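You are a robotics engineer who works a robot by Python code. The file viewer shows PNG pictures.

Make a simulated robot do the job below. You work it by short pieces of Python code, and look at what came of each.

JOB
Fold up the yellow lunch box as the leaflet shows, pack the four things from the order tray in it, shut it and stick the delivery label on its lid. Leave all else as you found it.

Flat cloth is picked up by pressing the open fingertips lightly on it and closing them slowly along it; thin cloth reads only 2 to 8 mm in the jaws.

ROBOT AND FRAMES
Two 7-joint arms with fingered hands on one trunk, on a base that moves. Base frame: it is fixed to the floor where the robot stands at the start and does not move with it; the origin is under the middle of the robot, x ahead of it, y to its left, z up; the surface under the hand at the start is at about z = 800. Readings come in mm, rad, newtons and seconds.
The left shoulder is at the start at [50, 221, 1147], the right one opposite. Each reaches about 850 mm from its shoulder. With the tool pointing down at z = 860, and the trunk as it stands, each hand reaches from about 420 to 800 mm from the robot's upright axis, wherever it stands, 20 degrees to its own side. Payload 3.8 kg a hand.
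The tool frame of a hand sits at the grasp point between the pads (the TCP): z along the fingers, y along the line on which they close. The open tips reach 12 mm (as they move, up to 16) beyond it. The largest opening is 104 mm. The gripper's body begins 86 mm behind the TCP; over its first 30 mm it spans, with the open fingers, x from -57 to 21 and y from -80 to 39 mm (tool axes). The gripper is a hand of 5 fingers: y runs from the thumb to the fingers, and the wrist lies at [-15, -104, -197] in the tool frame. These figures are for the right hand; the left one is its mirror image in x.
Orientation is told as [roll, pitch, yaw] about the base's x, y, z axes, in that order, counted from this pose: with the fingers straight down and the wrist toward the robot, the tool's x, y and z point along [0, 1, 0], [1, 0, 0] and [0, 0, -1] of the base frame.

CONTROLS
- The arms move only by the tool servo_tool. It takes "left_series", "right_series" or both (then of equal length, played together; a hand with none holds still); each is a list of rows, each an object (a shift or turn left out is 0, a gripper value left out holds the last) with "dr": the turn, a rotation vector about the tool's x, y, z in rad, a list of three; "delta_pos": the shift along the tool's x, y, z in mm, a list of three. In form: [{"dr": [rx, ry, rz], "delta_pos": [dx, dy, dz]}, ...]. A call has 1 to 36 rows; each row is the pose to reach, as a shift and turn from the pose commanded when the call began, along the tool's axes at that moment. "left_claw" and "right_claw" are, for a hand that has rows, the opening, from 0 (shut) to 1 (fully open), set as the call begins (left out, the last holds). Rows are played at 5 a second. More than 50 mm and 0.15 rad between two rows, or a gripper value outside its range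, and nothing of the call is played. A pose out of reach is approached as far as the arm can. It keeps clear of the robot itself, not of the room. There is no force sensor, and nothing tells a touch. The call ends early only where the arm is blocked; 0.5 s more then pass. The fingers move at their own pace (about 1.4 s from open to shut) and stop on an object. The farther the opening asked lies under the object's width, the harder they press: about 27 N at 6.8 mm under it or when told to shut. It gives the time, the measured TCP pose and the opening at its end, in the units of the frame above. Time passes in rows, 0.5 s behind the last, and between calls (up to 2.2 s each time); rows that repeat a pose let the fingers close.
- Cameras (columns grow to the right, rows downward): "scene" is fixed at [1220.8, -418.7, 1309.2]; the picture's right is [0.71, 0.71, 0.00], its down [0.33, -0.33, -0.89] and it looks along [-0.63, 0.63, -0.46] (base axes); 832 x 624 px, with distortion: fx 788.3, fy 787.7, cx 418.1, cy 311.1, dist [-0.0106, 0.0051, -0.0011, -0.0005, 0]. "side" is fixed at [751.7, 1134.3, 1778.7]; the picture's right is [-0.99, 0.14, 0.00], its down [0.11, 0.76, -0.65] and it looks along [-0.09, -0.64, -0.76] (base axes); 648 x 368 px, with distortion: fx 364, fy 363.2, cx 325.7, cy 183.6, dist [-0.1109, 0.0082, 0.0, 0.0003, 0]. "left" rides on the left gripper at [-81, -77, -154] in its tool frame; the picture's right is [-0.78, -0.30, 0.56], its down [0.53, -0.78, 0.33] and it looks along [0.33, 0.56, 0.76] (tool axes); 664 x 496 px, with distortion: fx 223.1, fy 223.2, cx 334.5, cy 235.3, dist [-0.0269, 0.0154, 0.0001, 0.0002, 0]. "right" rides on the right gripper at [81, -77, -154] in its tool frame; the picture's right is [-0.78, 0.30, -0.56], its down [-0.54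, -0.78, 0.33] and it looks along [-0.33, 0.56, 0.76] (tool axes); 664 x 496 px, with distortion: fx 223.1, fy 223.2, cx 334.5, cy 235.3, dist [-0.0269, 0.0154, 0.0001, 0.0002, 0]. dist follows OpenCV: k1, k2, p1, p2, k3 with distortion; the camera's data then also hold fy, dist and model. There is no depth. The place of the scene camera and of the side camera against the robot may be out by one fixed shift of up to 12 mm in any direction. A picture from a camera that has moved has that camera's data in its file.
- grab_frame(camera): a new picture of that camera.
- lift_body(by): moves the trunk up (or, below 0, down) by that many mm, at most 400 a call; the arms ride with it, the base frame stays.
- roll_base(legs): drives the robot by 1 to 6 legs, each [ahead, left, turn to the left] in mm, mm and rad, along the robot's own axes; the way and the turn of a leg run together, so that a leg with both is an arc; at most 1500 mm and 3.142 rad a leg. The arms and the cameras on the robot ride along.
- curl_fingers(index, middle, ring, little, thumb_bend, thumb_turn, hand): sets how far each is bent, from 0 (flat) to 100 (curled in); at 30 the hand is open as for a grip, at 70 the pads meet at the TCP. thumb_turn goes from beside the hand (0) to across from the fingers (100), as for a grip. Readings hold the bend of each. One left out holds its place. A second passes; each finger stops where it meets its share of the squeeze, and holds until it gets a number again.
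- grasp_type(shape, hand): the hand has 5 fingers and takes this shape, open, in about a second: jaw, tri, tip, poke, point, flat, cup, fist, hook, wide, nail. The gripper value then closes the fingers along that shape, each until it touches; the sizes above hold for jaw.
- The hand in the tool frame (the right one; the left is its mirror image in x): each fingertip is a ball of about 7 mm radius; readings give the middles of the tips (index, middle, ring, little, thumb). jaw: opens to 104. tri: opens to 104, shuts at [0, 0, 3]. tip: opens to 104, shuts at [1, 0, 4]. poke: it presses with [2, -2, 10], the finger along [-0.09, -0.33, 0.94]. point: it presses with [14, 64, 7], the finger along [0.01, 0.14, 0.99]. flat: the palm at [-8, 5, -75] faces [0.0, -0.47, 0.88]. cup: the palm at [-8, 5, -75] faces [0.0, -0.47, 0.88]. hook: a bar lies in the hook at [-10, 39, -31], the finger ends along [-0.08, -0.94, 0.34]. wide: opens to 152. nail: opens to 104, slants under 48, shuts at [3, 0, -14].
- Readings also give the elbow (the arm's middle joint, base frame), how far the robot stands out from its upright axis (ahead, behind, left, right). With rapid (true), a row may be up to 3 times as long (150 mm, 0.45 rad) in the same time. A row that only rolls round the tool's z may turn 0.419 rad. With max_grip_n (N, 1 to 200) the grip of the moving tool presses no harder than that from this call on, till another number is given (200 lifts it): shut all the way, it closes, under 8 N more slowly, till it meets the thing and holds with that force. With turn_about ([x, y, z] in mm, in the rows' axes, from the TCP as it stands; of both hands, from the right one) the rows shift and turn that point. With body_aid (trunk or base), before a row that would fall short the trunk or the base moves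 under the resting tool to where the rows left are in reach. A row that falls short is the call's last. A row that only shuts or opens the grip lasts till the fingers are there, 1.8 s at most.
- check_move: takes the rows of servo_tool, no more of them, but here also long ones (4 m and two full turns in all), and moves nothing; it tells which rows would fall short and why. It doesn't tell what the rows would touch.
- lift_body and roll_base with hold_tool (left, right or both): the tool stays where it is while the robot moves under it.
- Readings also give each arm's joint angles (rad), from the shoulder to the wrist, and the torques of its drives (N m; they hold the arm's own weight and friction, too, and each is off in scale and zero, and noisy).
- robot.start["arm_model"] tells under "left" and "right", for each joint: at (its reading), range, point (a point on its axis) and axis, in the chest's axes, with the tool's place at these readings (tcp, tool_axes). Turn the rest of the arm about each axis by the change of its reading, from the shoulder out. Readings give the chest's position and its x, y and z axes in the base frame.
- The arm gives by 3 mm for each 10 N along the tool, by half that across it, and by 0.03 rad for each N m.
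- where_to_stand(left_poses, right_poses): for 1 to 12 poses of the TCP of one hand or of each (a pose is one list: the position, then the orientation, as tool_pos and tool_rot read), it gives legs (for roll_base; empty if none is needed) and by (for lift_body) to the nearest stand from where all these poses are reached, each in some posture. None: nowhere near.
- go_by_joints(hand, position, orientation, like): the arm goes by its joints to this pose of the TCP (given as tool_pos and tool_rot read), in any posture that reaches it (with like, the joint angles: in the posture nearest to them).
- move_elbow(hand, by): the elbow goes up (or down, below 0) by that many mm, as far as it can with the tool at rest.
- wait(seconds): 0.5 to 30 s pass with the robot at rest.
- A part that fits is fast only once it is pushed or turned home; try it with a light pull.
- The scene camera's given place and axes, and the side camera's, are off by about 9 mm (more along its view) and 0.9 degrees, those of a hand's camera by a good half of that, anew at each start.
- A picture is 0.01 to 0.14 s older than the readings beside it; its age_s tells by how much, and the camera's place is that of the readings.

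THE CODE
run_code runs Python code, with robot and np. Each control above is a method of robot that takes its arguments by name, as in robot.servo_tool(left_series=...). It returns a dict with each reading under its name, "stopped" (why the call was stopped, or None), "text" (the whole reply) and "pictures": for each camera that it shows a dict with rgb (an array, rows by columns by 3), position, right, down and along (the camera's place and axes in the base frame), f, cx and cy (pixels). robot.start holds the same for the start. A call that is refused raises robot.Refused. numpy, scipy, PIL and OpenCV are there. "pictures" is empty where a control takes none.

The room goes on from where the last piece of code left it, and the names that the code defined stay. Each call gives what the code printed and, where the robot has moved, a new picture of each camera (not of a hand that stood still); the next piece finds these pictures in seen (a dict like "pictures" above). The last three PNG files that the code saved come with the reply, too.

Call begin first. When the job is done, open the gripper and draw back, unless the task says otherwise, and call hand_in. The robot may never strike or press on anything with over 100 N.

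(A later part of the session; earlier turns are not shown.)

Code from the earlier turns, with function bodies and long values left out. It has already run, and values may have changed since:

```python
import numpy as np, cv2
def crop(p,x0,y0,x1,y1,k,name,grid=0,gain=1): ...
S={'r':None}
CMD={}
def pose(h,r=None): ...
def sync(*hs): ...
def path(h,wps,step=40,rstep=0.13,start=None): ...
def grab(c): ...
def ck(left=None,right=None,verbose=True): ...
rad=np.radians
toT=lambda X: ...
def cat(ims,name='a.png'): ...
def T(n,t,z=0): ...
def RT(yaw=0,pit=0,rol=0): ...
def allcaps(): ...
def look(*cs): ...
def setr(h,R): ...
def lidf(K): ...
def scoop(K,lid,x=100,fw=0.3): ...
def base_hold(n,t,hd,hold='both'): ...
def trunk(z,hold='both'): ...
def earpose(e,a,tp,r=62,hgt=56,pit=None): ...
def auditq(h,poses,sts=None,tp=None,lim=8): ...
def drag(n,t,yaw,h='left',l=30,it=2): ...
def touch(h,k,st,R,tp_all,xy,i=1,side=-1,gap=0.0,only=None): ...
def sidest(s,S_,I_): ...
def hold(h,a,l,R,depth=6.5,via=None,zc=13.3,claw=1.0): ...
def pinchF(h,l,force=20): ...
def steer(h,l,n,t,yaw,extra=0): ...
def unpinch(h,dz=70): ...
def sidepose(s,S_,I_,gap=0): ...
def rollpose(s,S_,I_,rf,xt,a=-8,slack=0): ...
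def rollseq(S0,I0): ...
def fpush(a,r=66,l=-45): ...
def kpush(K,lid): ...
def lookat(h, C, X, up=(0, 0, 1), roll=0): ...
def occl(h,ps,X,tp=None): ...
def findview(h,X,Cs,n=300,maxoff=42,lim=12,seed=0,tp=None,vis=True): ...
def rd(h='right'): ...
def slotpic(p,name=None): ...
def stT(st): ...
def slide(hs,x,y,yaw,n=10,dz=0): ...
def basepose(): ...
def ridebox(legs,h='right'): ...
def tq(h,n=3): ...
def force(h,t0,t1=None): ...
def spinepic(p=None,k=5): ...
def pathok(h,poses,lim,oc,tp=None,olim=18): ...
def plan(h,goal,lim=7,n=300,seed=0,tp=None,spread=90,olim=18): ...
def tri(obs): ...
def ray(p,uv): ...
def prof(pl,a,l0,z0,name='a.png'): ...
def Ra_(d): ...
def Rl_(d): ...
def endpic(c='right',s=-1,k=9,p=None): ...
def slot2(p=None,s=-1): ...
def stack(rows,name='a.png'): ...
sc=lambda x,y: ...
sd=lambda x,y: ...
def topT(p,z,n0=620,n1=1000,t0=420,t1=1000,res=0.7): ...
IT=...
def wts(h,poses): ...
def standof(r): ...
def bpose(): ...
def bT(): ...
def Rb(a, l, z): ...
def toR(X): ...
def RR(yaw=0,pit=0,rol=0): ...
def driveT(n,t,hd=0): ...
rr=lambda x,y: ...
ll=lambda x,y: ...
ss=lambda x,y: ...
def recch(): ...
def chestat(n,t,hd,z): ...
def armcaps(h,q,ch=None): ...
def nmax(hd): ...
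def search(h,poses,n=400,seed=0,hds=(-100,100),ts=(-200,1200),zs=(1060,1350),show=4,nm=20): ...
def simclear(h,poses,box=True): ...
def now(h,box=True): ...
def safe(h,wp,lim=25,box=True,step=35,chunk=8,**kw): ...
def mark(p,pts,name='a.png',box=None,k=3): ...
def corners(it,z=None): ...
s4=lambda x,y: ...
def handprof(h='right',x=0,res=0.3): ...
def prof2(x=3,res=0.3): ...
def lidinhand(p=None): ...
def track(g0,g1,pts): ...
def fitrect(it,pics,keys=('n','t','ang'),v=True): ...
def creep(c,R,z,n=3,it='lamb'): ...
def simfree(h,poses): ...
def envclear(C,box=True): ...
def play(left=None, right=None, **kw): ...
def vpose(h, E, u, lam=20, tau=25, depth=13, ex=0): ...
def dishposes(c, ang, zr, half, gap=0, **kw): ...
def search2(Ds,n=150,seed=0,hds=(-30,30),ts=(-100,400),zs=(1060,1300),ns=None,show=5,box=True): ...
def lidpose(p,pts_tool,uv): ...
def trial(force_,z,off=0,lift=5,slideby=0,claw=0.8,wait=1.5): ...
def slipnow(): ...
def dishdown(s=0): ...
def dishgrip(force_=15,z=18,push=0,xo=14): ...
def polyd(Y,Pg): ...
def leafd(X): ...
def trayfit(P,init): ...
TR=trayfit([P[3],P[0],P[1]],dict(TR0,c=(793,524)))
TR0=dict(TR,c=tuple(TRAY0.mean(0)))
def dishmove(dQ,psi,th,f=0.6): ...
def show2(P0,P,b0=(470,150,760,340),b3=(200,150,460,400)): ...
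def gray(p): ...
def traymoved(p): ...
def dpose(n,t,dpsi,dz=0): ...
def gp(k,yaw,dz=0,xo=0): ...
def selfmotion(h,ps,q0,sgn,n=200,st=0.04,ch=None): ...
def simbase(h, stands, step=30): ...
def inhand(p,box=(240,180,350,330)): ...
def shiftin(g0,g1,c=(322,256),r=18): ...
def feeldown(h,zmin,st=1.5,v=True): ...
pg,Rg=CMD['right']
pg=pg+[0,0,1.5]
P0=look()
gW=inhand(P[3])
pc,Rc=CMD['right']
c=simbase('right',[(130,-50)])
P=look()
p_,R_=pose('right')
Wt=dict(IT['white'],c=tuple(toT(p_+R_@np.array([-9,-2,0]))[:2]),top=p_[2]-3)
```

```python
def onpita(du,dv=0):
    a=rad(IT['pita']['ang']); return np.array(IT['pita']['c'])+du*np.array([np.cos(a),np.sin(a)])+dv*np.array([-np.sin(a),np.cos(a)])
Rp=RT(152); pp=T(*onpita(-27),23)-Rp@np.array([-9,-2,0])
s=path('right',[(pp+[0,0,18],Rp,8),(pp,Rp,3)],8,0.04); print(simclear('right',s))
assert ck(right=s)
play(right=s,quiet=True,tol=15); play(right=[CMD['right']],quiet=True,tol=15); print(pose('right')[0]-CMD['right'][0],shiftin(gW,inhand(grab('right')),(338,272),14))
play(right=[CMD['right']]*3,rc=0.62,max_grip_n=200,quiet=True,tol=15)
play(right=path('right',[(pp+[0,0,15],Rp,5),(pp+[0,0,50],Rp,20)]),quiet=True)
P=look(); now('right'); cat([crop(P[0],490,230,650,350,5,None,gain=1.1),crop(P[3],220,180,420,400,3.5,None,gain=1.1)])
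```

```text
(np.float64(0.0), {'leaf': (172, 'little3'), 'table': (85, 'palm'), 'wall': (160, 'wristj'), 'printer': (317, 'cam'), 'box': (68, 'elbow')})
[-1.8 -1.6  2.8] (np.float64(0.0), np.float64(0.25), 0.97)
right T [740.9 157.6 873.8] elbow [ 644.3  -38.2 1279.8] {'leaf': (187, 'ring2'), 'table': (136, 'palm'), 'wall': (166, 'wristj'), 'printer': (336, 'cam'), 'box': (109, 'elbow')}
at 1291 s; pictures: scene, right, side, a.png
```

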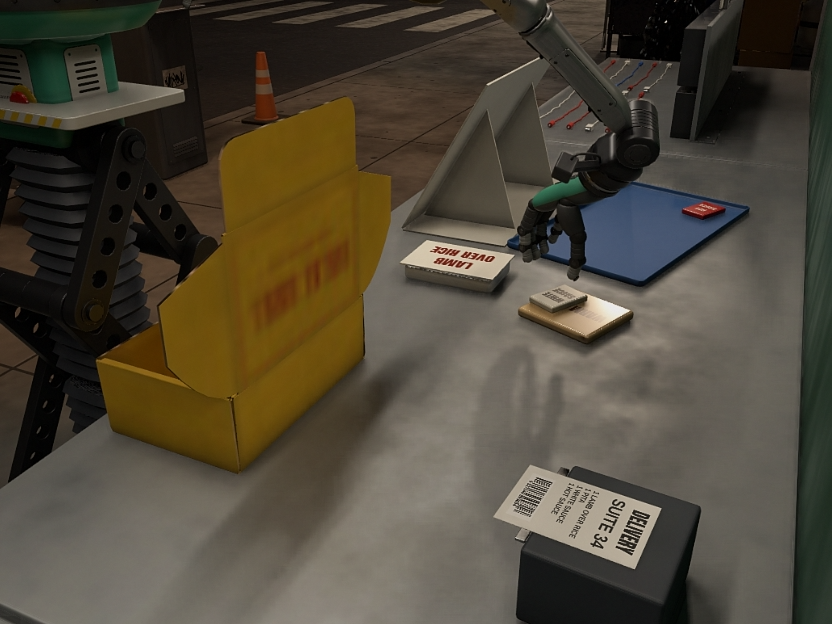

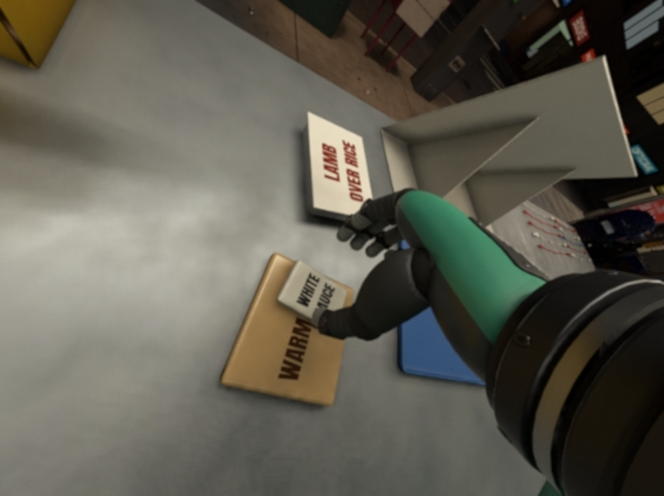

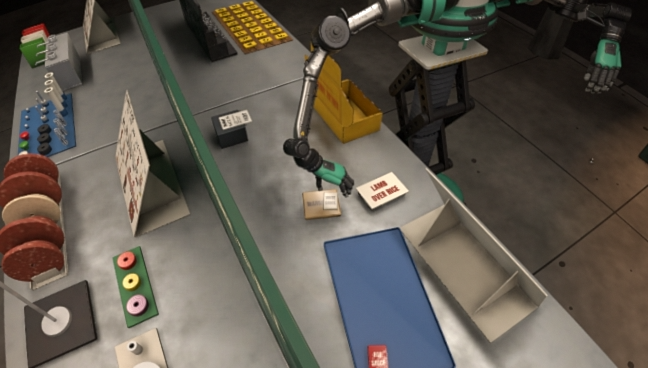

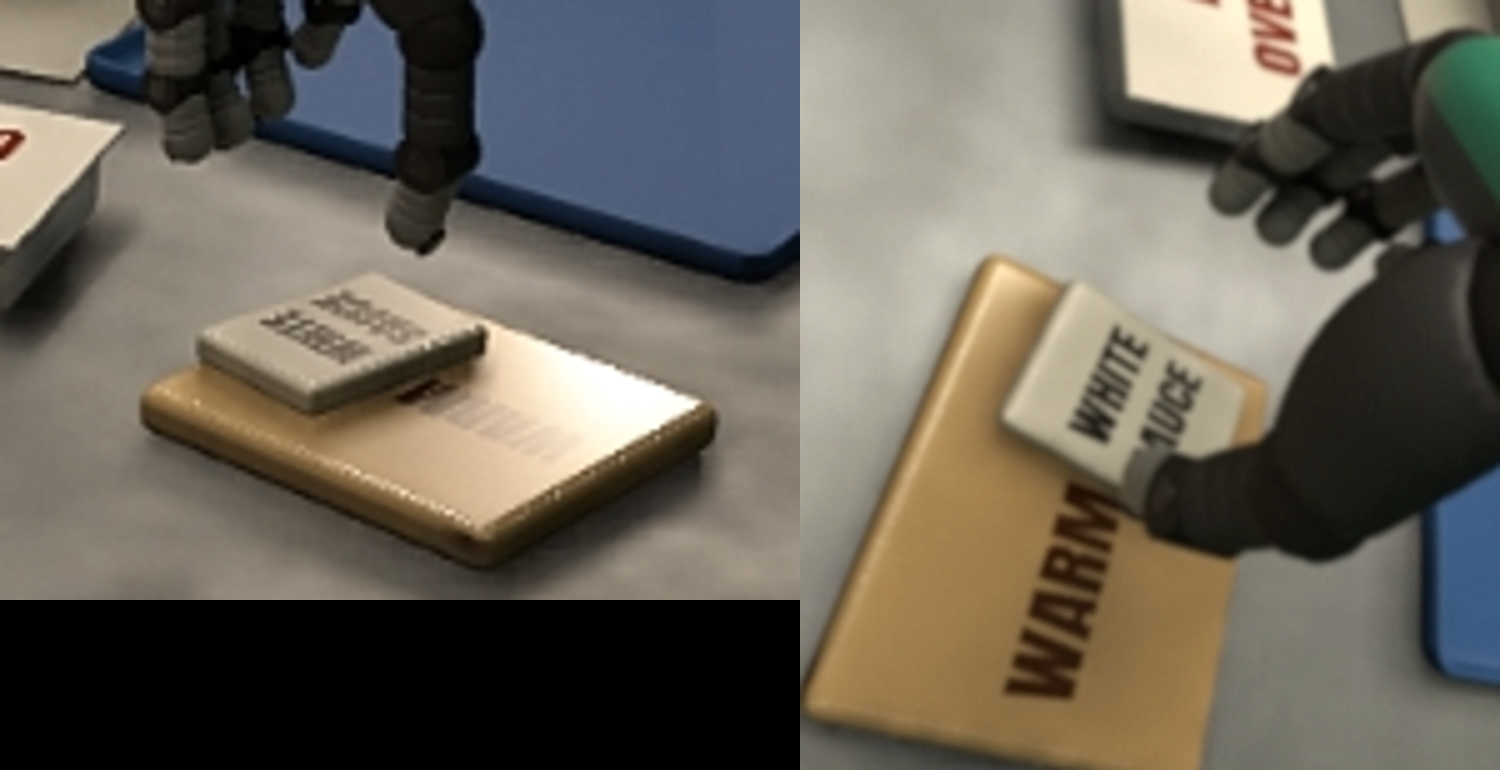

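```python
fitrect(IT['pita'],[P[0],P[3]]); IT['white'].update(c=tuple(onpita(-30)),ang=62,top=821); fitrect(IT['white'],[P[0],P[3]])
safe('right',[(T(790,175,85),RT(105)),(T(830,165,80),RT(62))],lim=40); print(S['r']['right_joint angles'])
c=simbase('right',[(150,150),(160,440)]); print(c); assert min(v[0] for v in c.values())>45
driveT(158,440,86); sync(); now('right')
play(right=[CMD['right']]*2,rc=0.83,quiet=True)
p=grab('right'); fitrect(IT['red'],[p,grab('scene')])
safe('right',[gp('red',IT['red']['ang'],35,4)],lim=40); print(S['r']['right_joint angles'])
P=look(); fitrect(IT['red'],[P[3],P[0]]); print(np.array(S['r']['right_fingertips']))
cat([mark(P[0],corners(IT['red']),None,None,5),mark(P[3],corners(IT['red']),None,None,4)])
```

```text
{'c': (782.3, 150.4), 'ang': -22.6, 'L': 117.4, 'W': 106.9, 'top': 812.0} score 30.1
{'c': (753.8, 163.8), 'ang': 59.7, 'L': 69.8, 'W': 47.3, 'top': 821.0} score 28.2
right T [828.8 161.7 880.8] elbow [ 643.3  -75.2 1338.1] {'leaf': (240, 'cam'), 'table': (143, 'palm'), 'wall': (177, 'little3'), 'printer': (331, 'wristj'), 'box': (141, 'fore')}
[0.51, 1.698, -1.557, 1.353, 0.719, 0.138, 1.223]
{'leaf': (131, 'cam'), 'table': (143, 'palm'), 'wall': (148, 'little3'), 'printer': (358, 'wristj'), 'box': (157, 'fore')}
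base [-9.9, 468.3, 1.863]
(array([160.1, 440.2]), np.float64(85.54203723287236)) None
right T [859.2 647.7 880.4] elbow [ 674.2  411.7 1337.5] {'leaf': (140, 'cam'), 'table': (143, 'palm'), 'wall': (147, 'little3'), 'printer': (774, 'elbow'), 'box': (463, 'elbow')}
{'c': (894.4, 652.5), 'ang': 60.1, 'L': 71.0, 'W': 46.9, 'top': 812.5} score 38.4
right T [891.1 656.  848.1] elbow [ 675.6  436.1 1292.9] {'leaf': (170, 'fore'), 'table': (110, 'palm'), 'wall': (109, 'little3'), 'printer': (772, 'elbow'), 'box': (458, 'elbow')}
[0.415, 1.529, -1.471, 1.077, 0.422, 0.213, 1.541]
{'c': (896.0, 652.7), 'ang': 59.5, 'L': 71.0, 'W': 46.9, 'top': 812.5} score 37.0
[[  6.5  50.    4.2]
 [-11.2  50.1   4.2]
 [-28.6  50.9   0.4]
 [-41.8  49.6 -15.4]
 [ -0.4 -51.1   3.1]]
at 1301 s; pictures: scene, right, left, side, a.png
```

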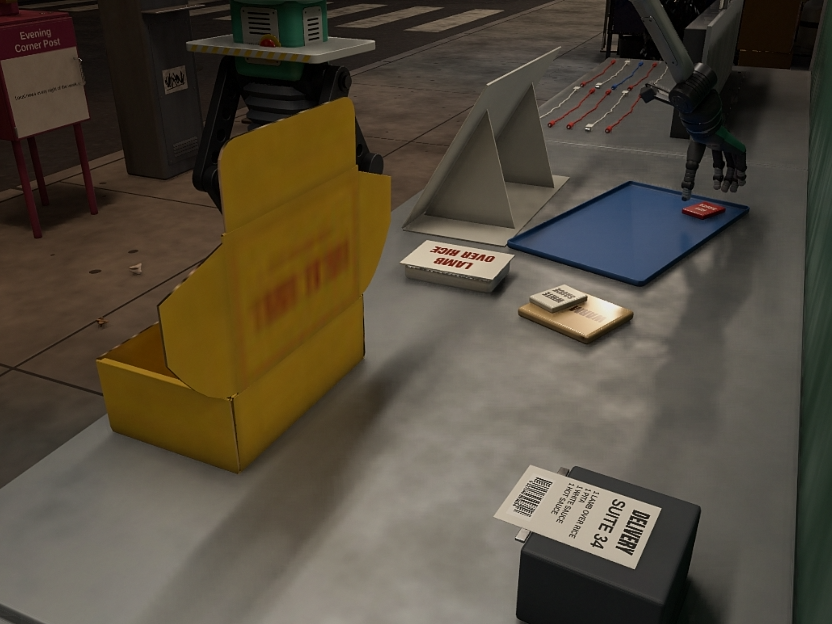

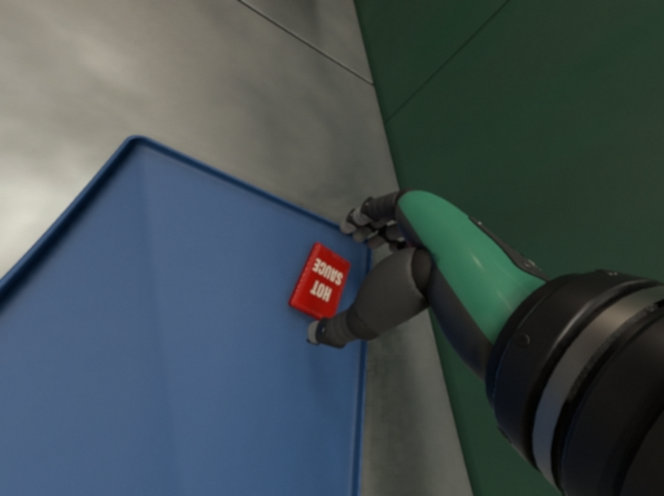

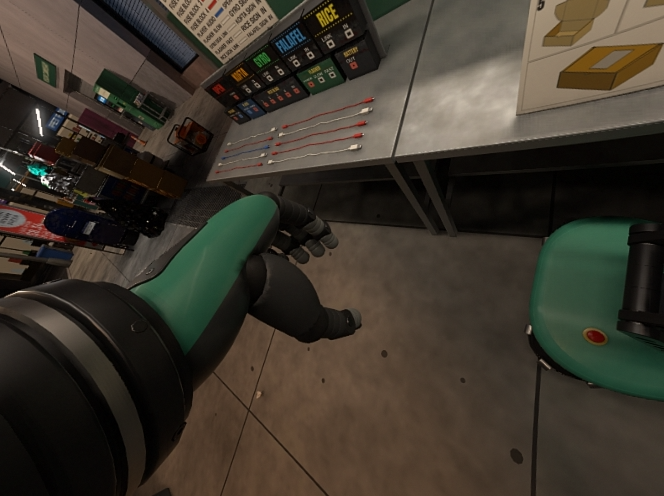

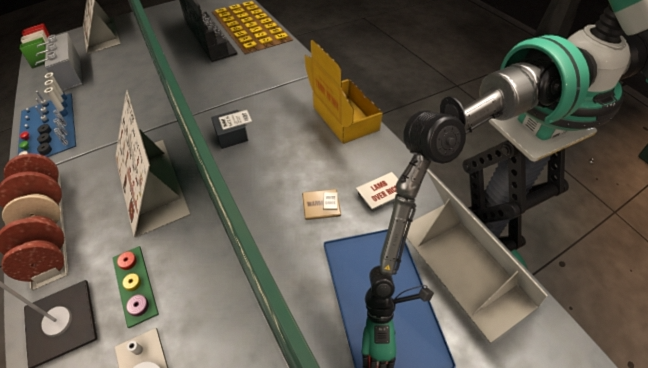

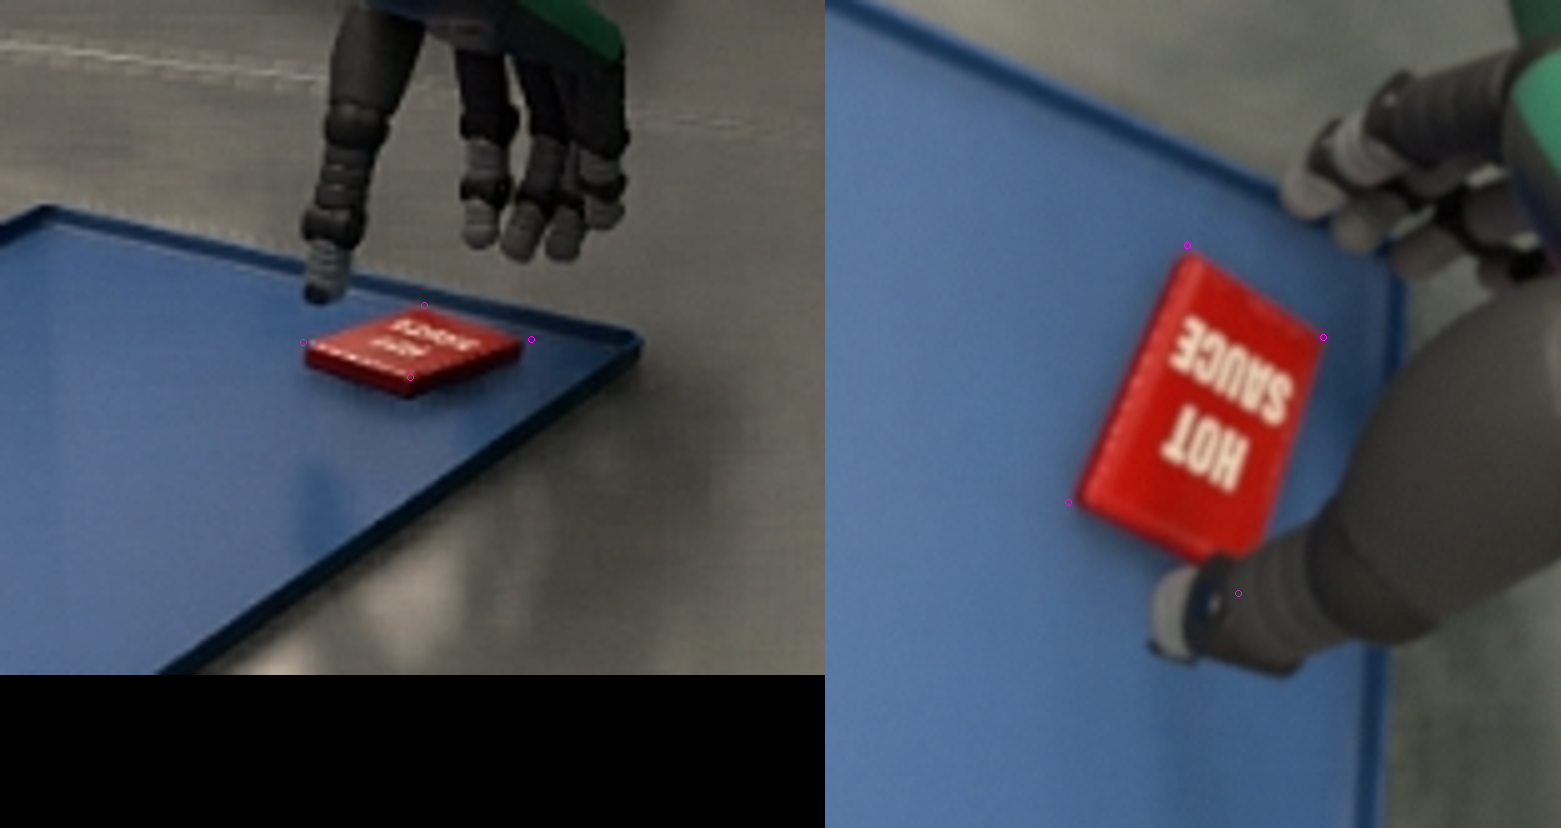

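```python
g=gp('red',IT['red']['ang'],5,4); g=(g[0]-g[1][:,1]*1.5,g[1])
play(right=path('right',[g],6),quiet=True)
pc,Rc=CMD['right']
for dz in (2,4,5.5):
    play(right=[(pc-[0,0,dz],Rc)]*2,quiet=True); p_,R_=pose('right'); print(dz,p_[2],p_-CMD['right'][0],np.array(S['r']['right_fingertips'])[:,1:].tolist())
    if p_[2]<815.3: break
pg,Rg=CMD['right']
if pose('right')[0][2]<816.5:
    play(right=[(pg,Rg)]*6,rc=0.0,max_grip_n=8,quiet=True,tol=15); print(pose('right')[0],np.array(S['r']['right_fingertips']))
    P0=look()
    play(right=path('right',[(pg+[0,0,16],Rg)],3),quiet=True,tol=15); print(pose('right')[0],np.array(S['r']['right_fingertips']))
P=look(); print(shiftin(inhand(P0[3]),inhand(P[3]),(338,272),14))
cat([crop(P0[0],660,165,750,235,8,None,gain=1.3),crop(P[0],660,165,750,235,8,None,gain=1.3)],'a.png');cat([crop(P0[3],280,190,410,345,5,None,gain=1.4),crop(P[3],280,190,410,345,5,None,gain=1.4)],'b.png')
```

```text
2 815.4 [-1.   2.2 -0.6] [[50.0, 4.2], [50.1, 4.2], [50.9, 0.4], [49.6, -15.4], [-51.1, 3.1]]
4 815.8 [-0.3  2.8  1.8] [[50.0, 4.2], [50.1, 4.2], [50.9, 0.4], [49.6, -15.4], [-51.1, 3.1]]
5.5 815.2 [0.2 3.1 2.7] [[50.0, 4.2], [50.1, 4.2], [50.9, 0.4], [49.6, -15.4], [-51.1, 3.1]]
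[595.4 934.6 815.3] [[  5.4  38.3   4.1]
 [-10.2  39.6   2.9]
 [-28.   40.4   0. ]
 [-42.7  43.6 -12.2]
 [  0.2 -41.8   3. ]]
[593.5 932.7 827.9] [[  5.4  38.3   4.1]
 [-10.8  39.7   3.5]
 [-28.   40.4   0. ]
 [-42.7  43.6 -12.2]
 [  0.2 -41.8   3. ]]
(np.float64(-0.25), np.float64(-0.25), 1.0)
at 1308 s; pictures: scene, right, side, a.png, b.png
```

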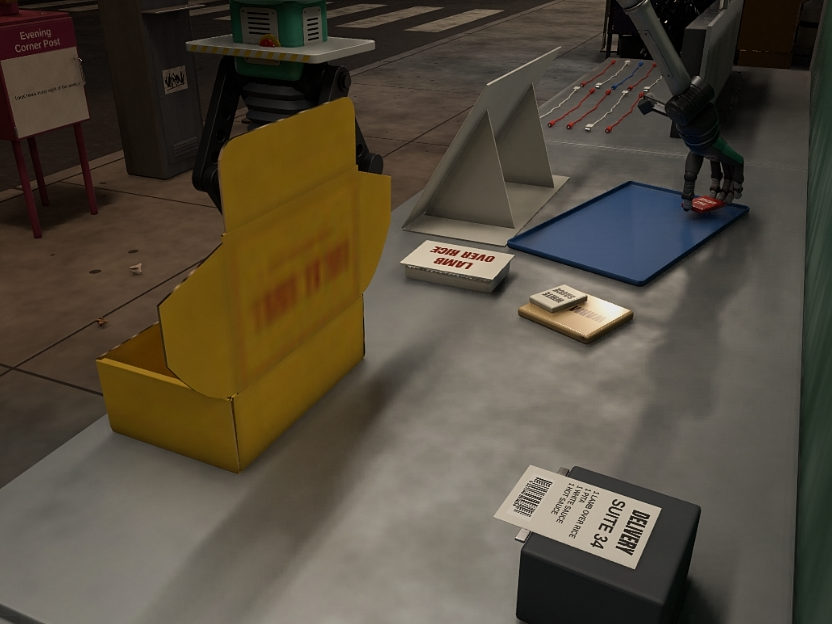

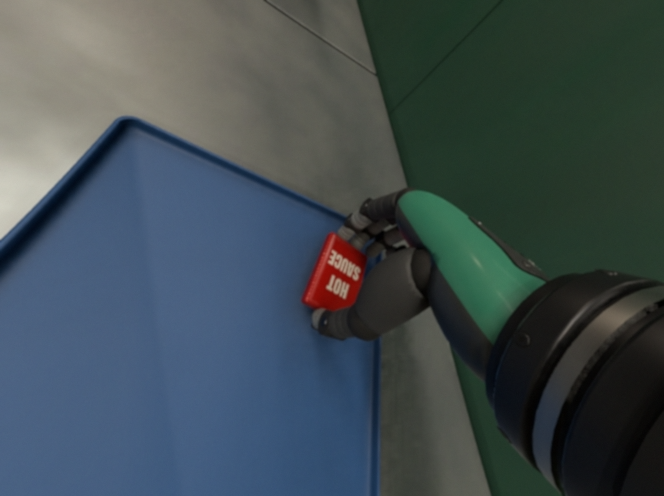

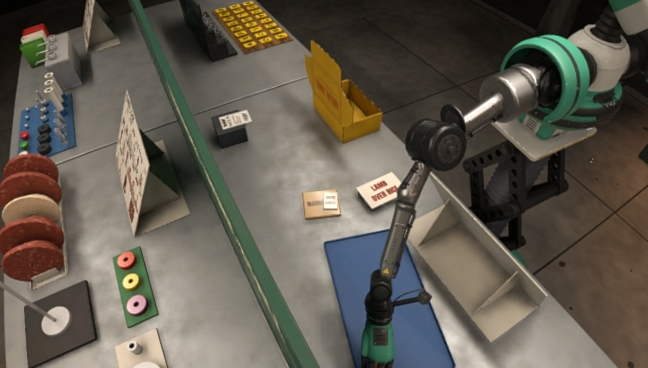

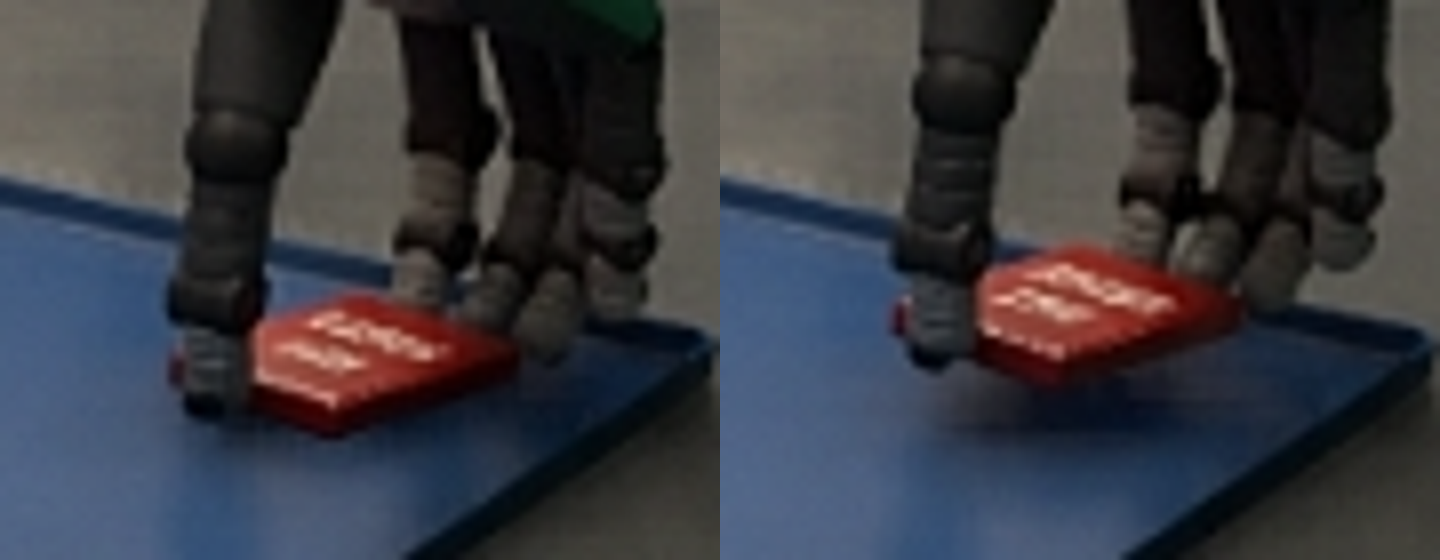

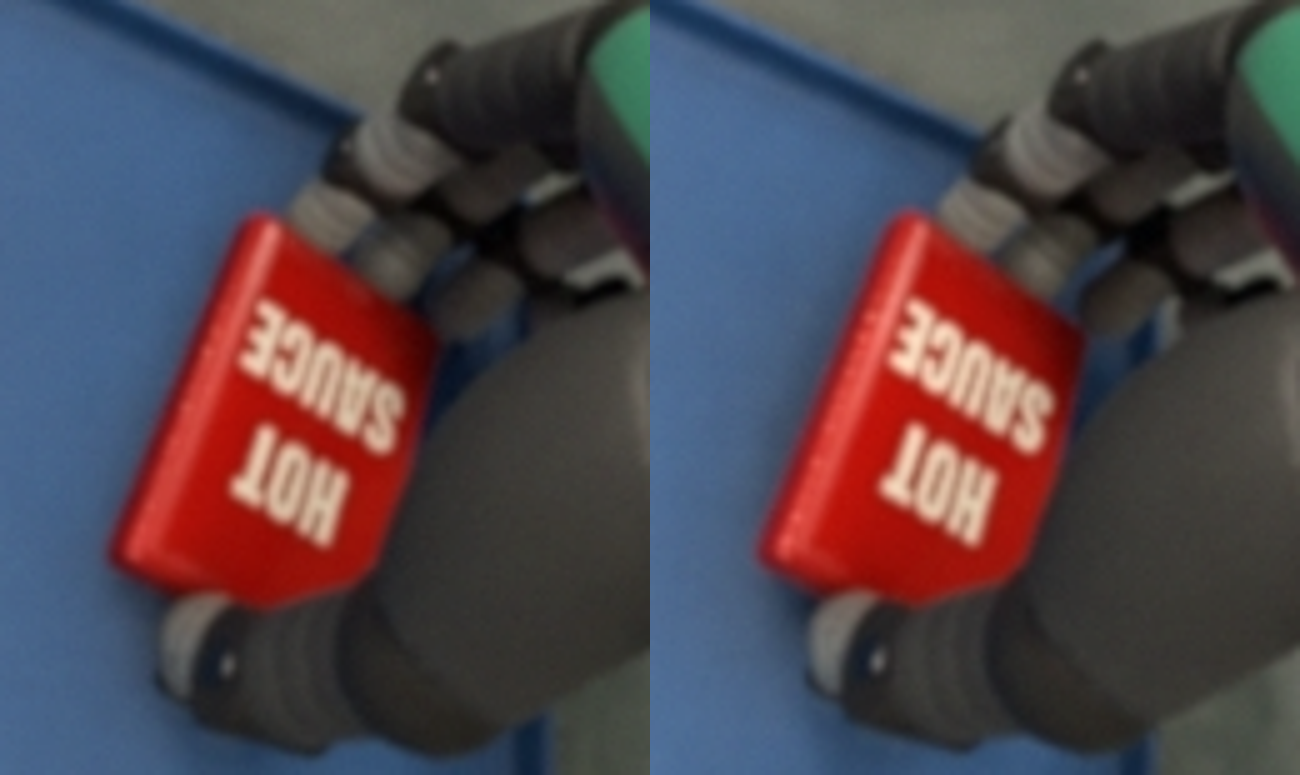

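```python
gR=inhand(P[3])
pc,Rc=CMD['right']; play(right=path('right',[(pc+[0,0,24],Rc)],6),quiet=True,tol=15)
c=simbase('right',[(110,-35)]); print(c); assert min(v[0] for v in c.values())>45
driveT(110,-35,86); sync(); now('right'); print(shiftin(gR,inhand(grab('right')),(338,272),14))
Rp=RT(63); pp=T(*onpita(25),25)-Rp@np.array([-3,-1,0])
s=path('right',[(pp+[0,0,24],Rp,8),(pp+[0,0,10],Rp,4)],8,0.04); print(simclear('right',s)); assert ck(right=s)
play(right=s,quiet=True,tol=15)
P=look(); cat([crop(P[0],490,230,650,350,5,None,gain=1.1),crop(P[3],220,180,420,400,3.5,None,gain=1.1)])
```

```text
{'leaf': (147, 'cam'), 'table': (114, 'palm'), 'wall': (112, 'little3'), 'printer': (334, 'wristj'), 'box': (116, 'elbow')}
base [115.3, 7.0, 1.878]
(array([110. , -35.2]), np.float64(86.4014739255686)) None
right T [842.2 181.9 853. ] elbow [ 626.3  -42.2 1298.6] {'leaf': (228, 'cam'), 'table': (115, 'palm'), 'wall': (160, 'little3'), 'printer': (337, 'wristj'), 'box': (118, 'elbow')}
(np.float64(-0.25), np.float64(0.0), 0.99)
(np.float64(0.0), {'leaf': (231, 'cam'), 'table': (97, 'palm'), 'wall': (166, 'little3'), 'printer': (300, 'wristj'), 'box': (114, 'fore')})
at 1315 s; pictures: scene, right, left, side, a.png
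```

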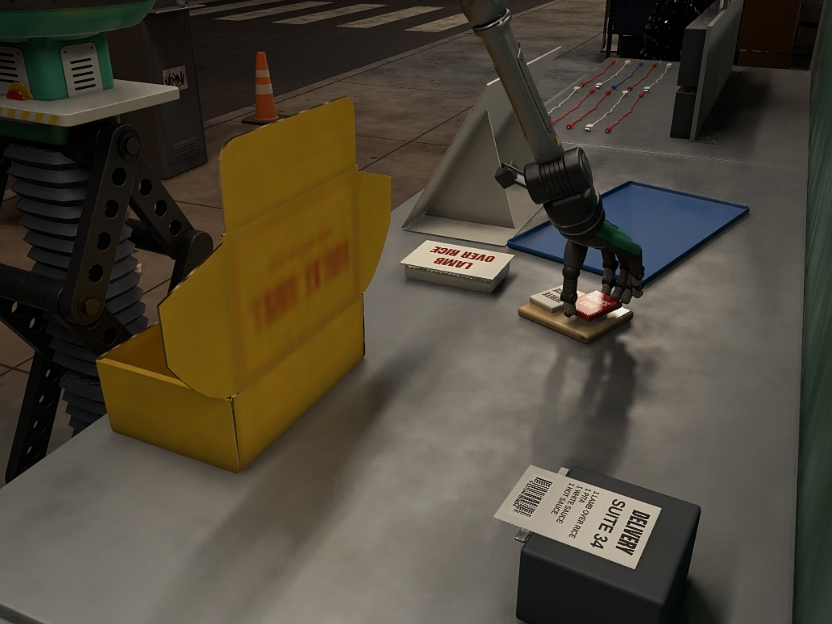

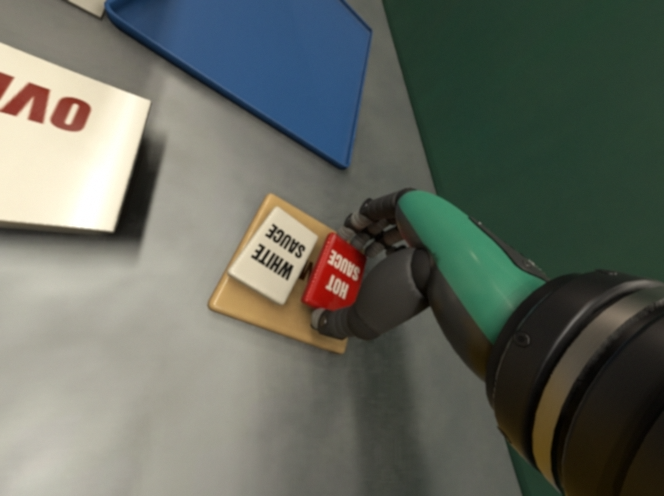

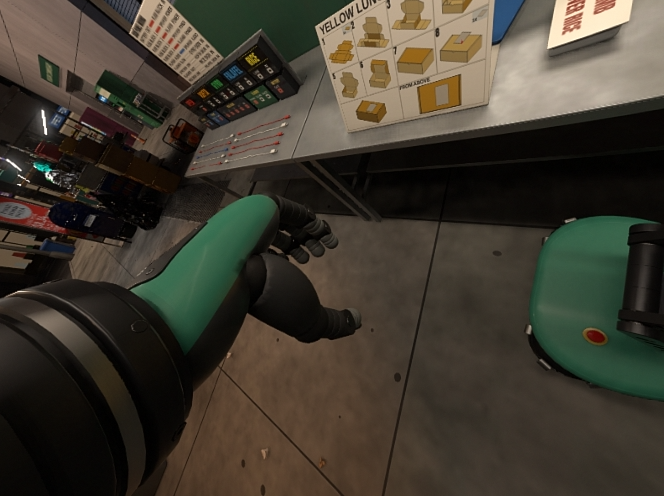

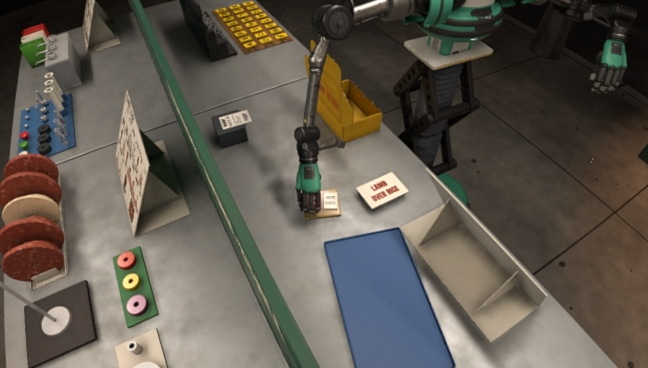

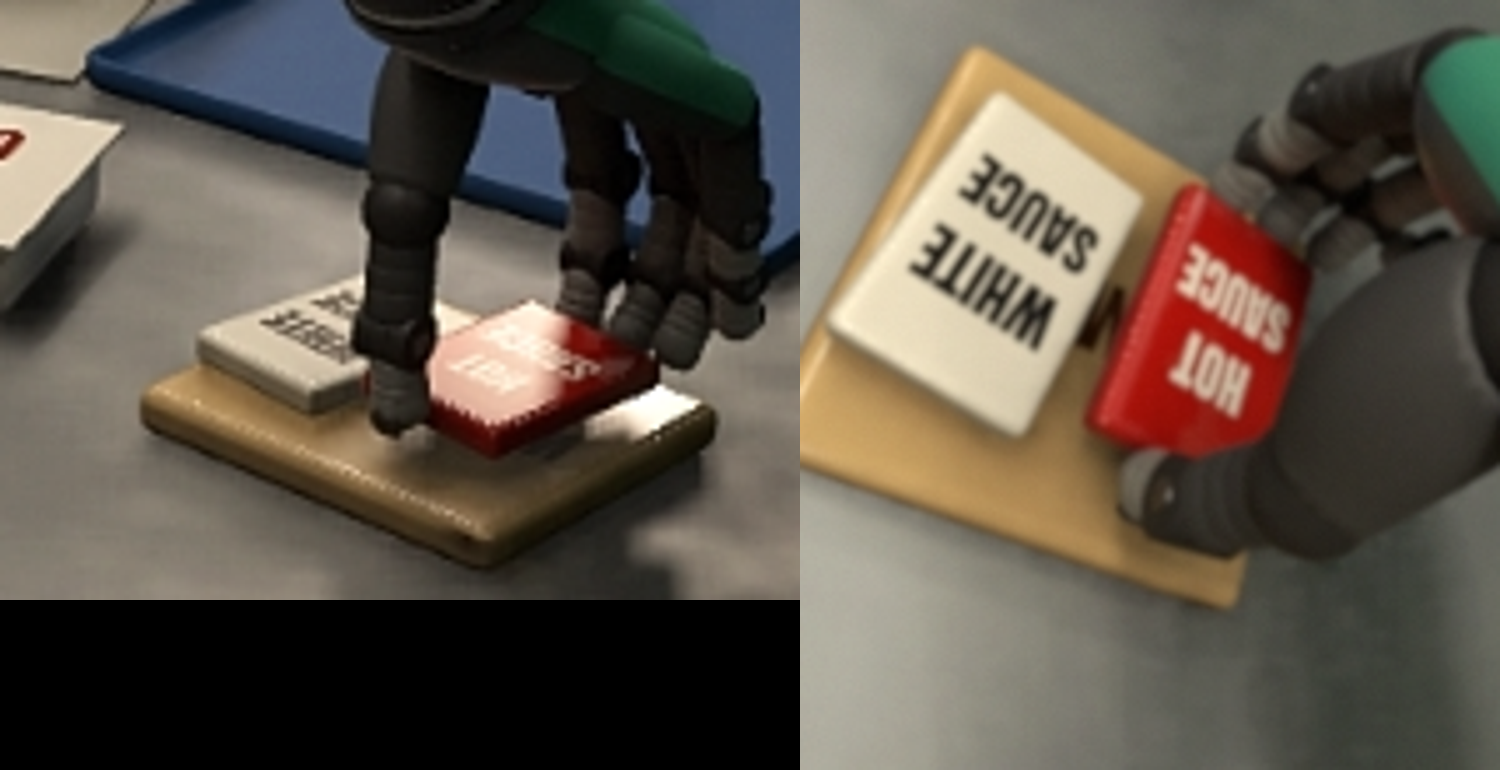

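```python
play(right=path('right',[(pp+[0,0,1.5],Rp)],3)+[(pp+[0,0,1.5],Rp)],quiet=True,tol=15); print(pose('right')[0])
play(right=[CMD['right']]*3,rc=0.80,max_grip_n=200,quiet=True,tol=15)
play(right=path('right',[(pp+[0,0,15],Rp,5),(pp+[0,0,60],Rp,20)]),quiet=True)
P=look(); now('right'); cat([crop(P[0],490,230,650,350,5,None,gain=1.1),crop(P[3],180,180,420,400,3.5,None,gain=1.1)])
fitrect(TR,[P[0],P[1]]); print(TR0)
mark(P[0],corners(TR)+corners(TR0),'b.png',None,3)
```

```text
[695.4 425.4 826.2]
right T [804.7 146.2 885.1] elbow [ 623.6  -61.9 1355.7] {'leaf': (242, 'cam'), 'table': (147, 'palm'), 'wall': (196, 'little3'), 'printer': (326, 'wristj'), 'box': (133, 'fore')}
{'c': (792.5, 526.3), 'ang': -16.8, 'L': 245.8, 'W': 435.9, 'top': 810.0} score 41.2
{'c': (834.8, 675.2), 'ang': -17.1, 'L': 245.8, 'W': 435.9, 'top': 810.0}
at 1320 s; pictures: scene, right, side, a.png, b.png
```

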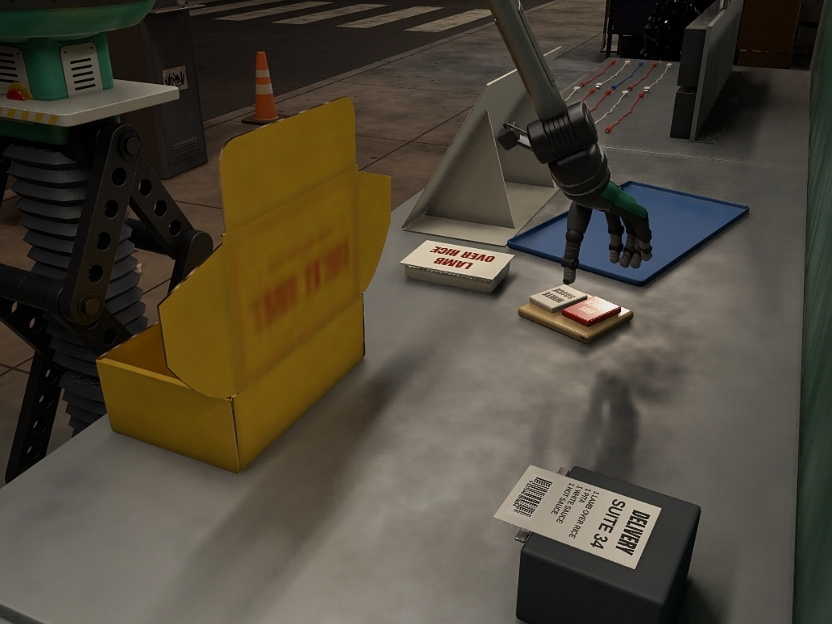

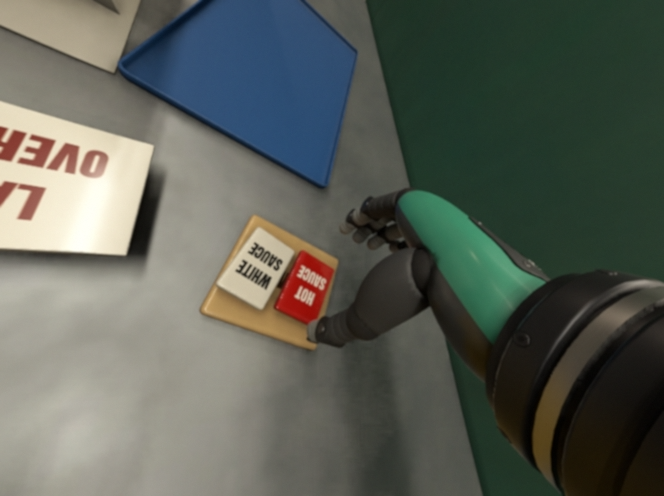

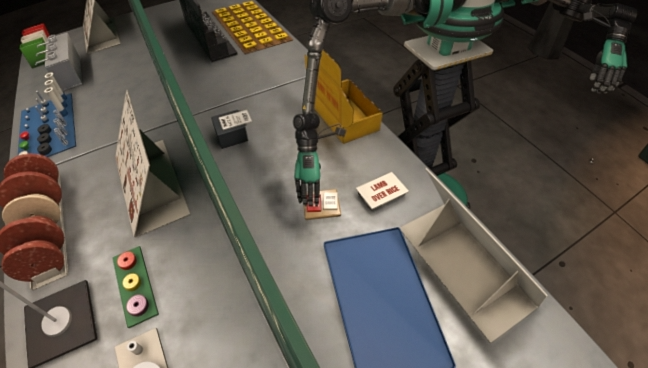

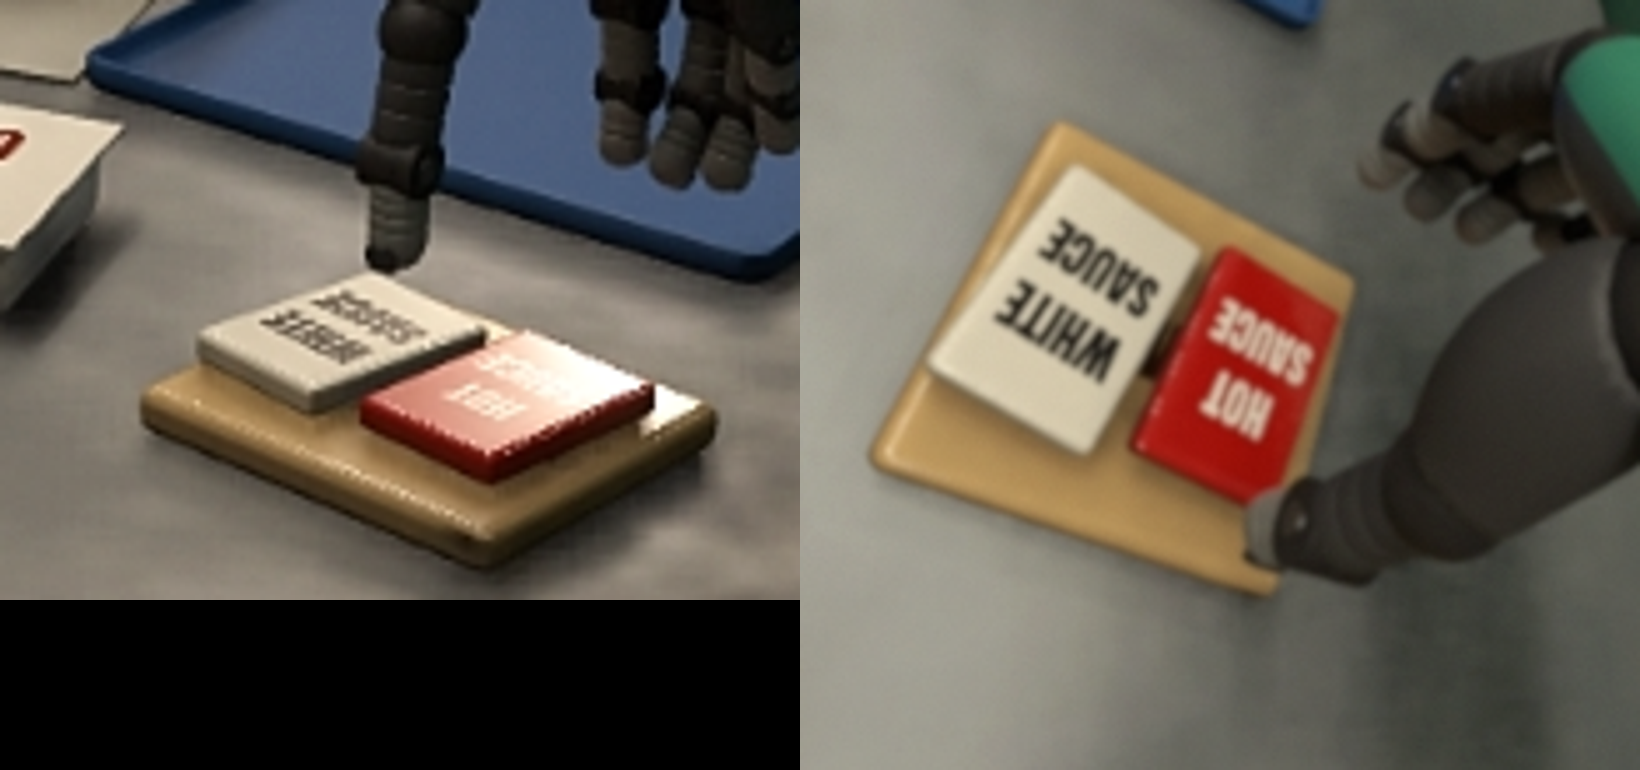

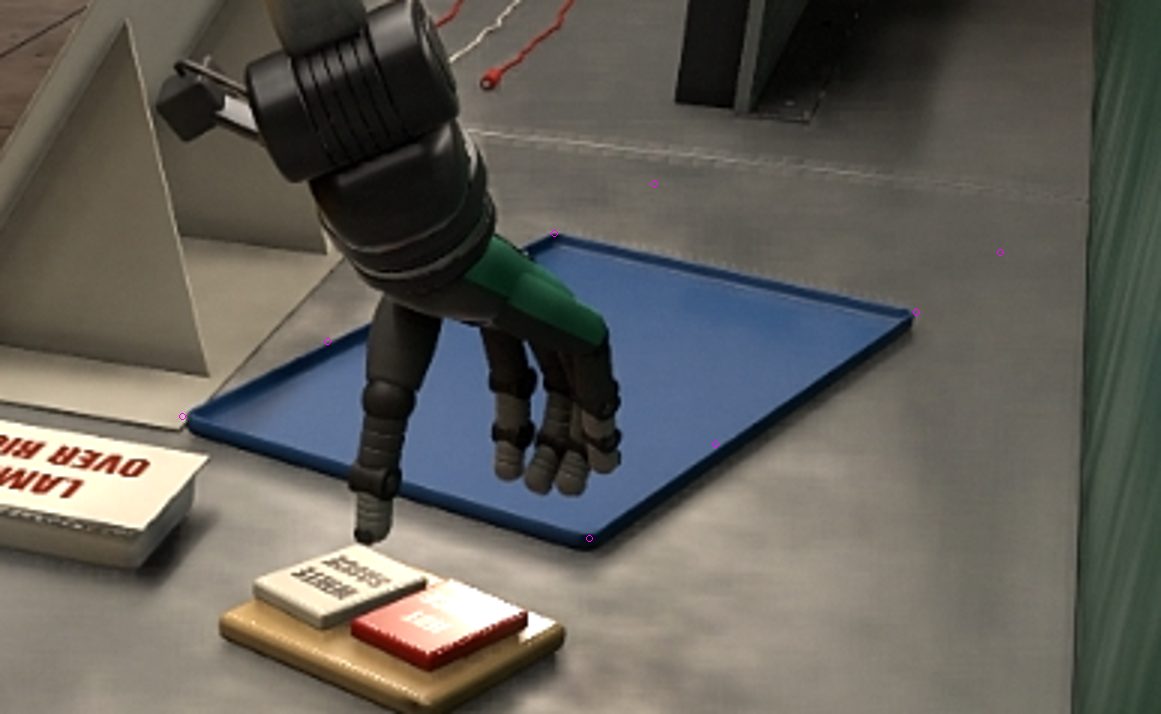

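```python
c=simbase('right',[(140,150),(145,370)]); print(c); assert min(v[0] for v in c.values())>45
driveT(145,370,86); sync(); now('right')
play(right=[CMD['right']]*2,rc=0.85,quiet=True)
Rt=RT(66); a=T(*TR['c'],0)+Rt[:,0]*3; D=T(*TR0['c'],0)-T(*TR['c'],0)
s=path('right',[(a+[0,0,30],Rt),(a+[0,0,10],Rt),(a+D+[0,0,10],Rt),(a+D+[0,0,60],Rt)],20); print(simclear('right',s)); assert ck(right=s)
safe('right',[(a+[0,0,30],Rt),(a+[0,0,17],Rt,5)],lim=40)
play(right=path('right',[(a+[0,0,10],Rt)],2)+[(a+[0,0,10],Rt)],quiet=True,tol=15); print(pose('right')[0]-CMD['right'][0])
play(right=path('right',[(a+[0,0,10]+D*0.2,Rt)],4),quiet=True,tol=15); print(pose('right')[0]-CMD['right'][0])
P=look(); T1=dict(TR,c=tuple(np.array(TR['c'])+0.2*(np.array(TR0['c'])-TR['c']))); fitrect(T1,[P[0],P[1]])
mark(P[0],corners(T1)+corners(TR0),'b.png',None,3)
```

```text
{'leaf': (117, 'cam'), 'table': (147, 'palm'), 'wall': (161, 'little3'), 'printer': (350, 'wristj'), 'box': (152, 'fore')}
base [4.7, 399.5, 1.866]
(array([148.9, 370.8]), np.float64(85.71392457141162)) None
right T [842.1 542.8 883.6] elbow [ 661.1  337.  1359.1] {'leaf': (122, 'cam'), 'table': (146, 'palm'), 'wall': (158, 'little3'), 'printer': (681, 'wristj'), 'box': (418, 'elbow')}
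(np.float64(0.1), {'leaf': (84, 'cam'), 'table': (72, 'palm'), 'wall': (170, 'little3'), 'printer': (653, 'wristj'), 'box': (389, 'elbow')})
right T [787.9 528.2 816.9] elbow [ 662.2  344.5 1318.3] {'leaf': (84, 'cam'), 'table': (79, 'palm'), 'wall': (214, 'little3'), 'printer': (654, 'wristj'), 'box': (394, 'fore')}
[-1.6  1.3  5.1]
[-0.4  0.7  4.5]
{'c': (792.5, 526.3), 'ang': -16.7, 'L': 245.8, 'W': 435.9, 'top': 810.0} score 39.4
at 1329 s; pictures: scene, right, left, side, b.png
```

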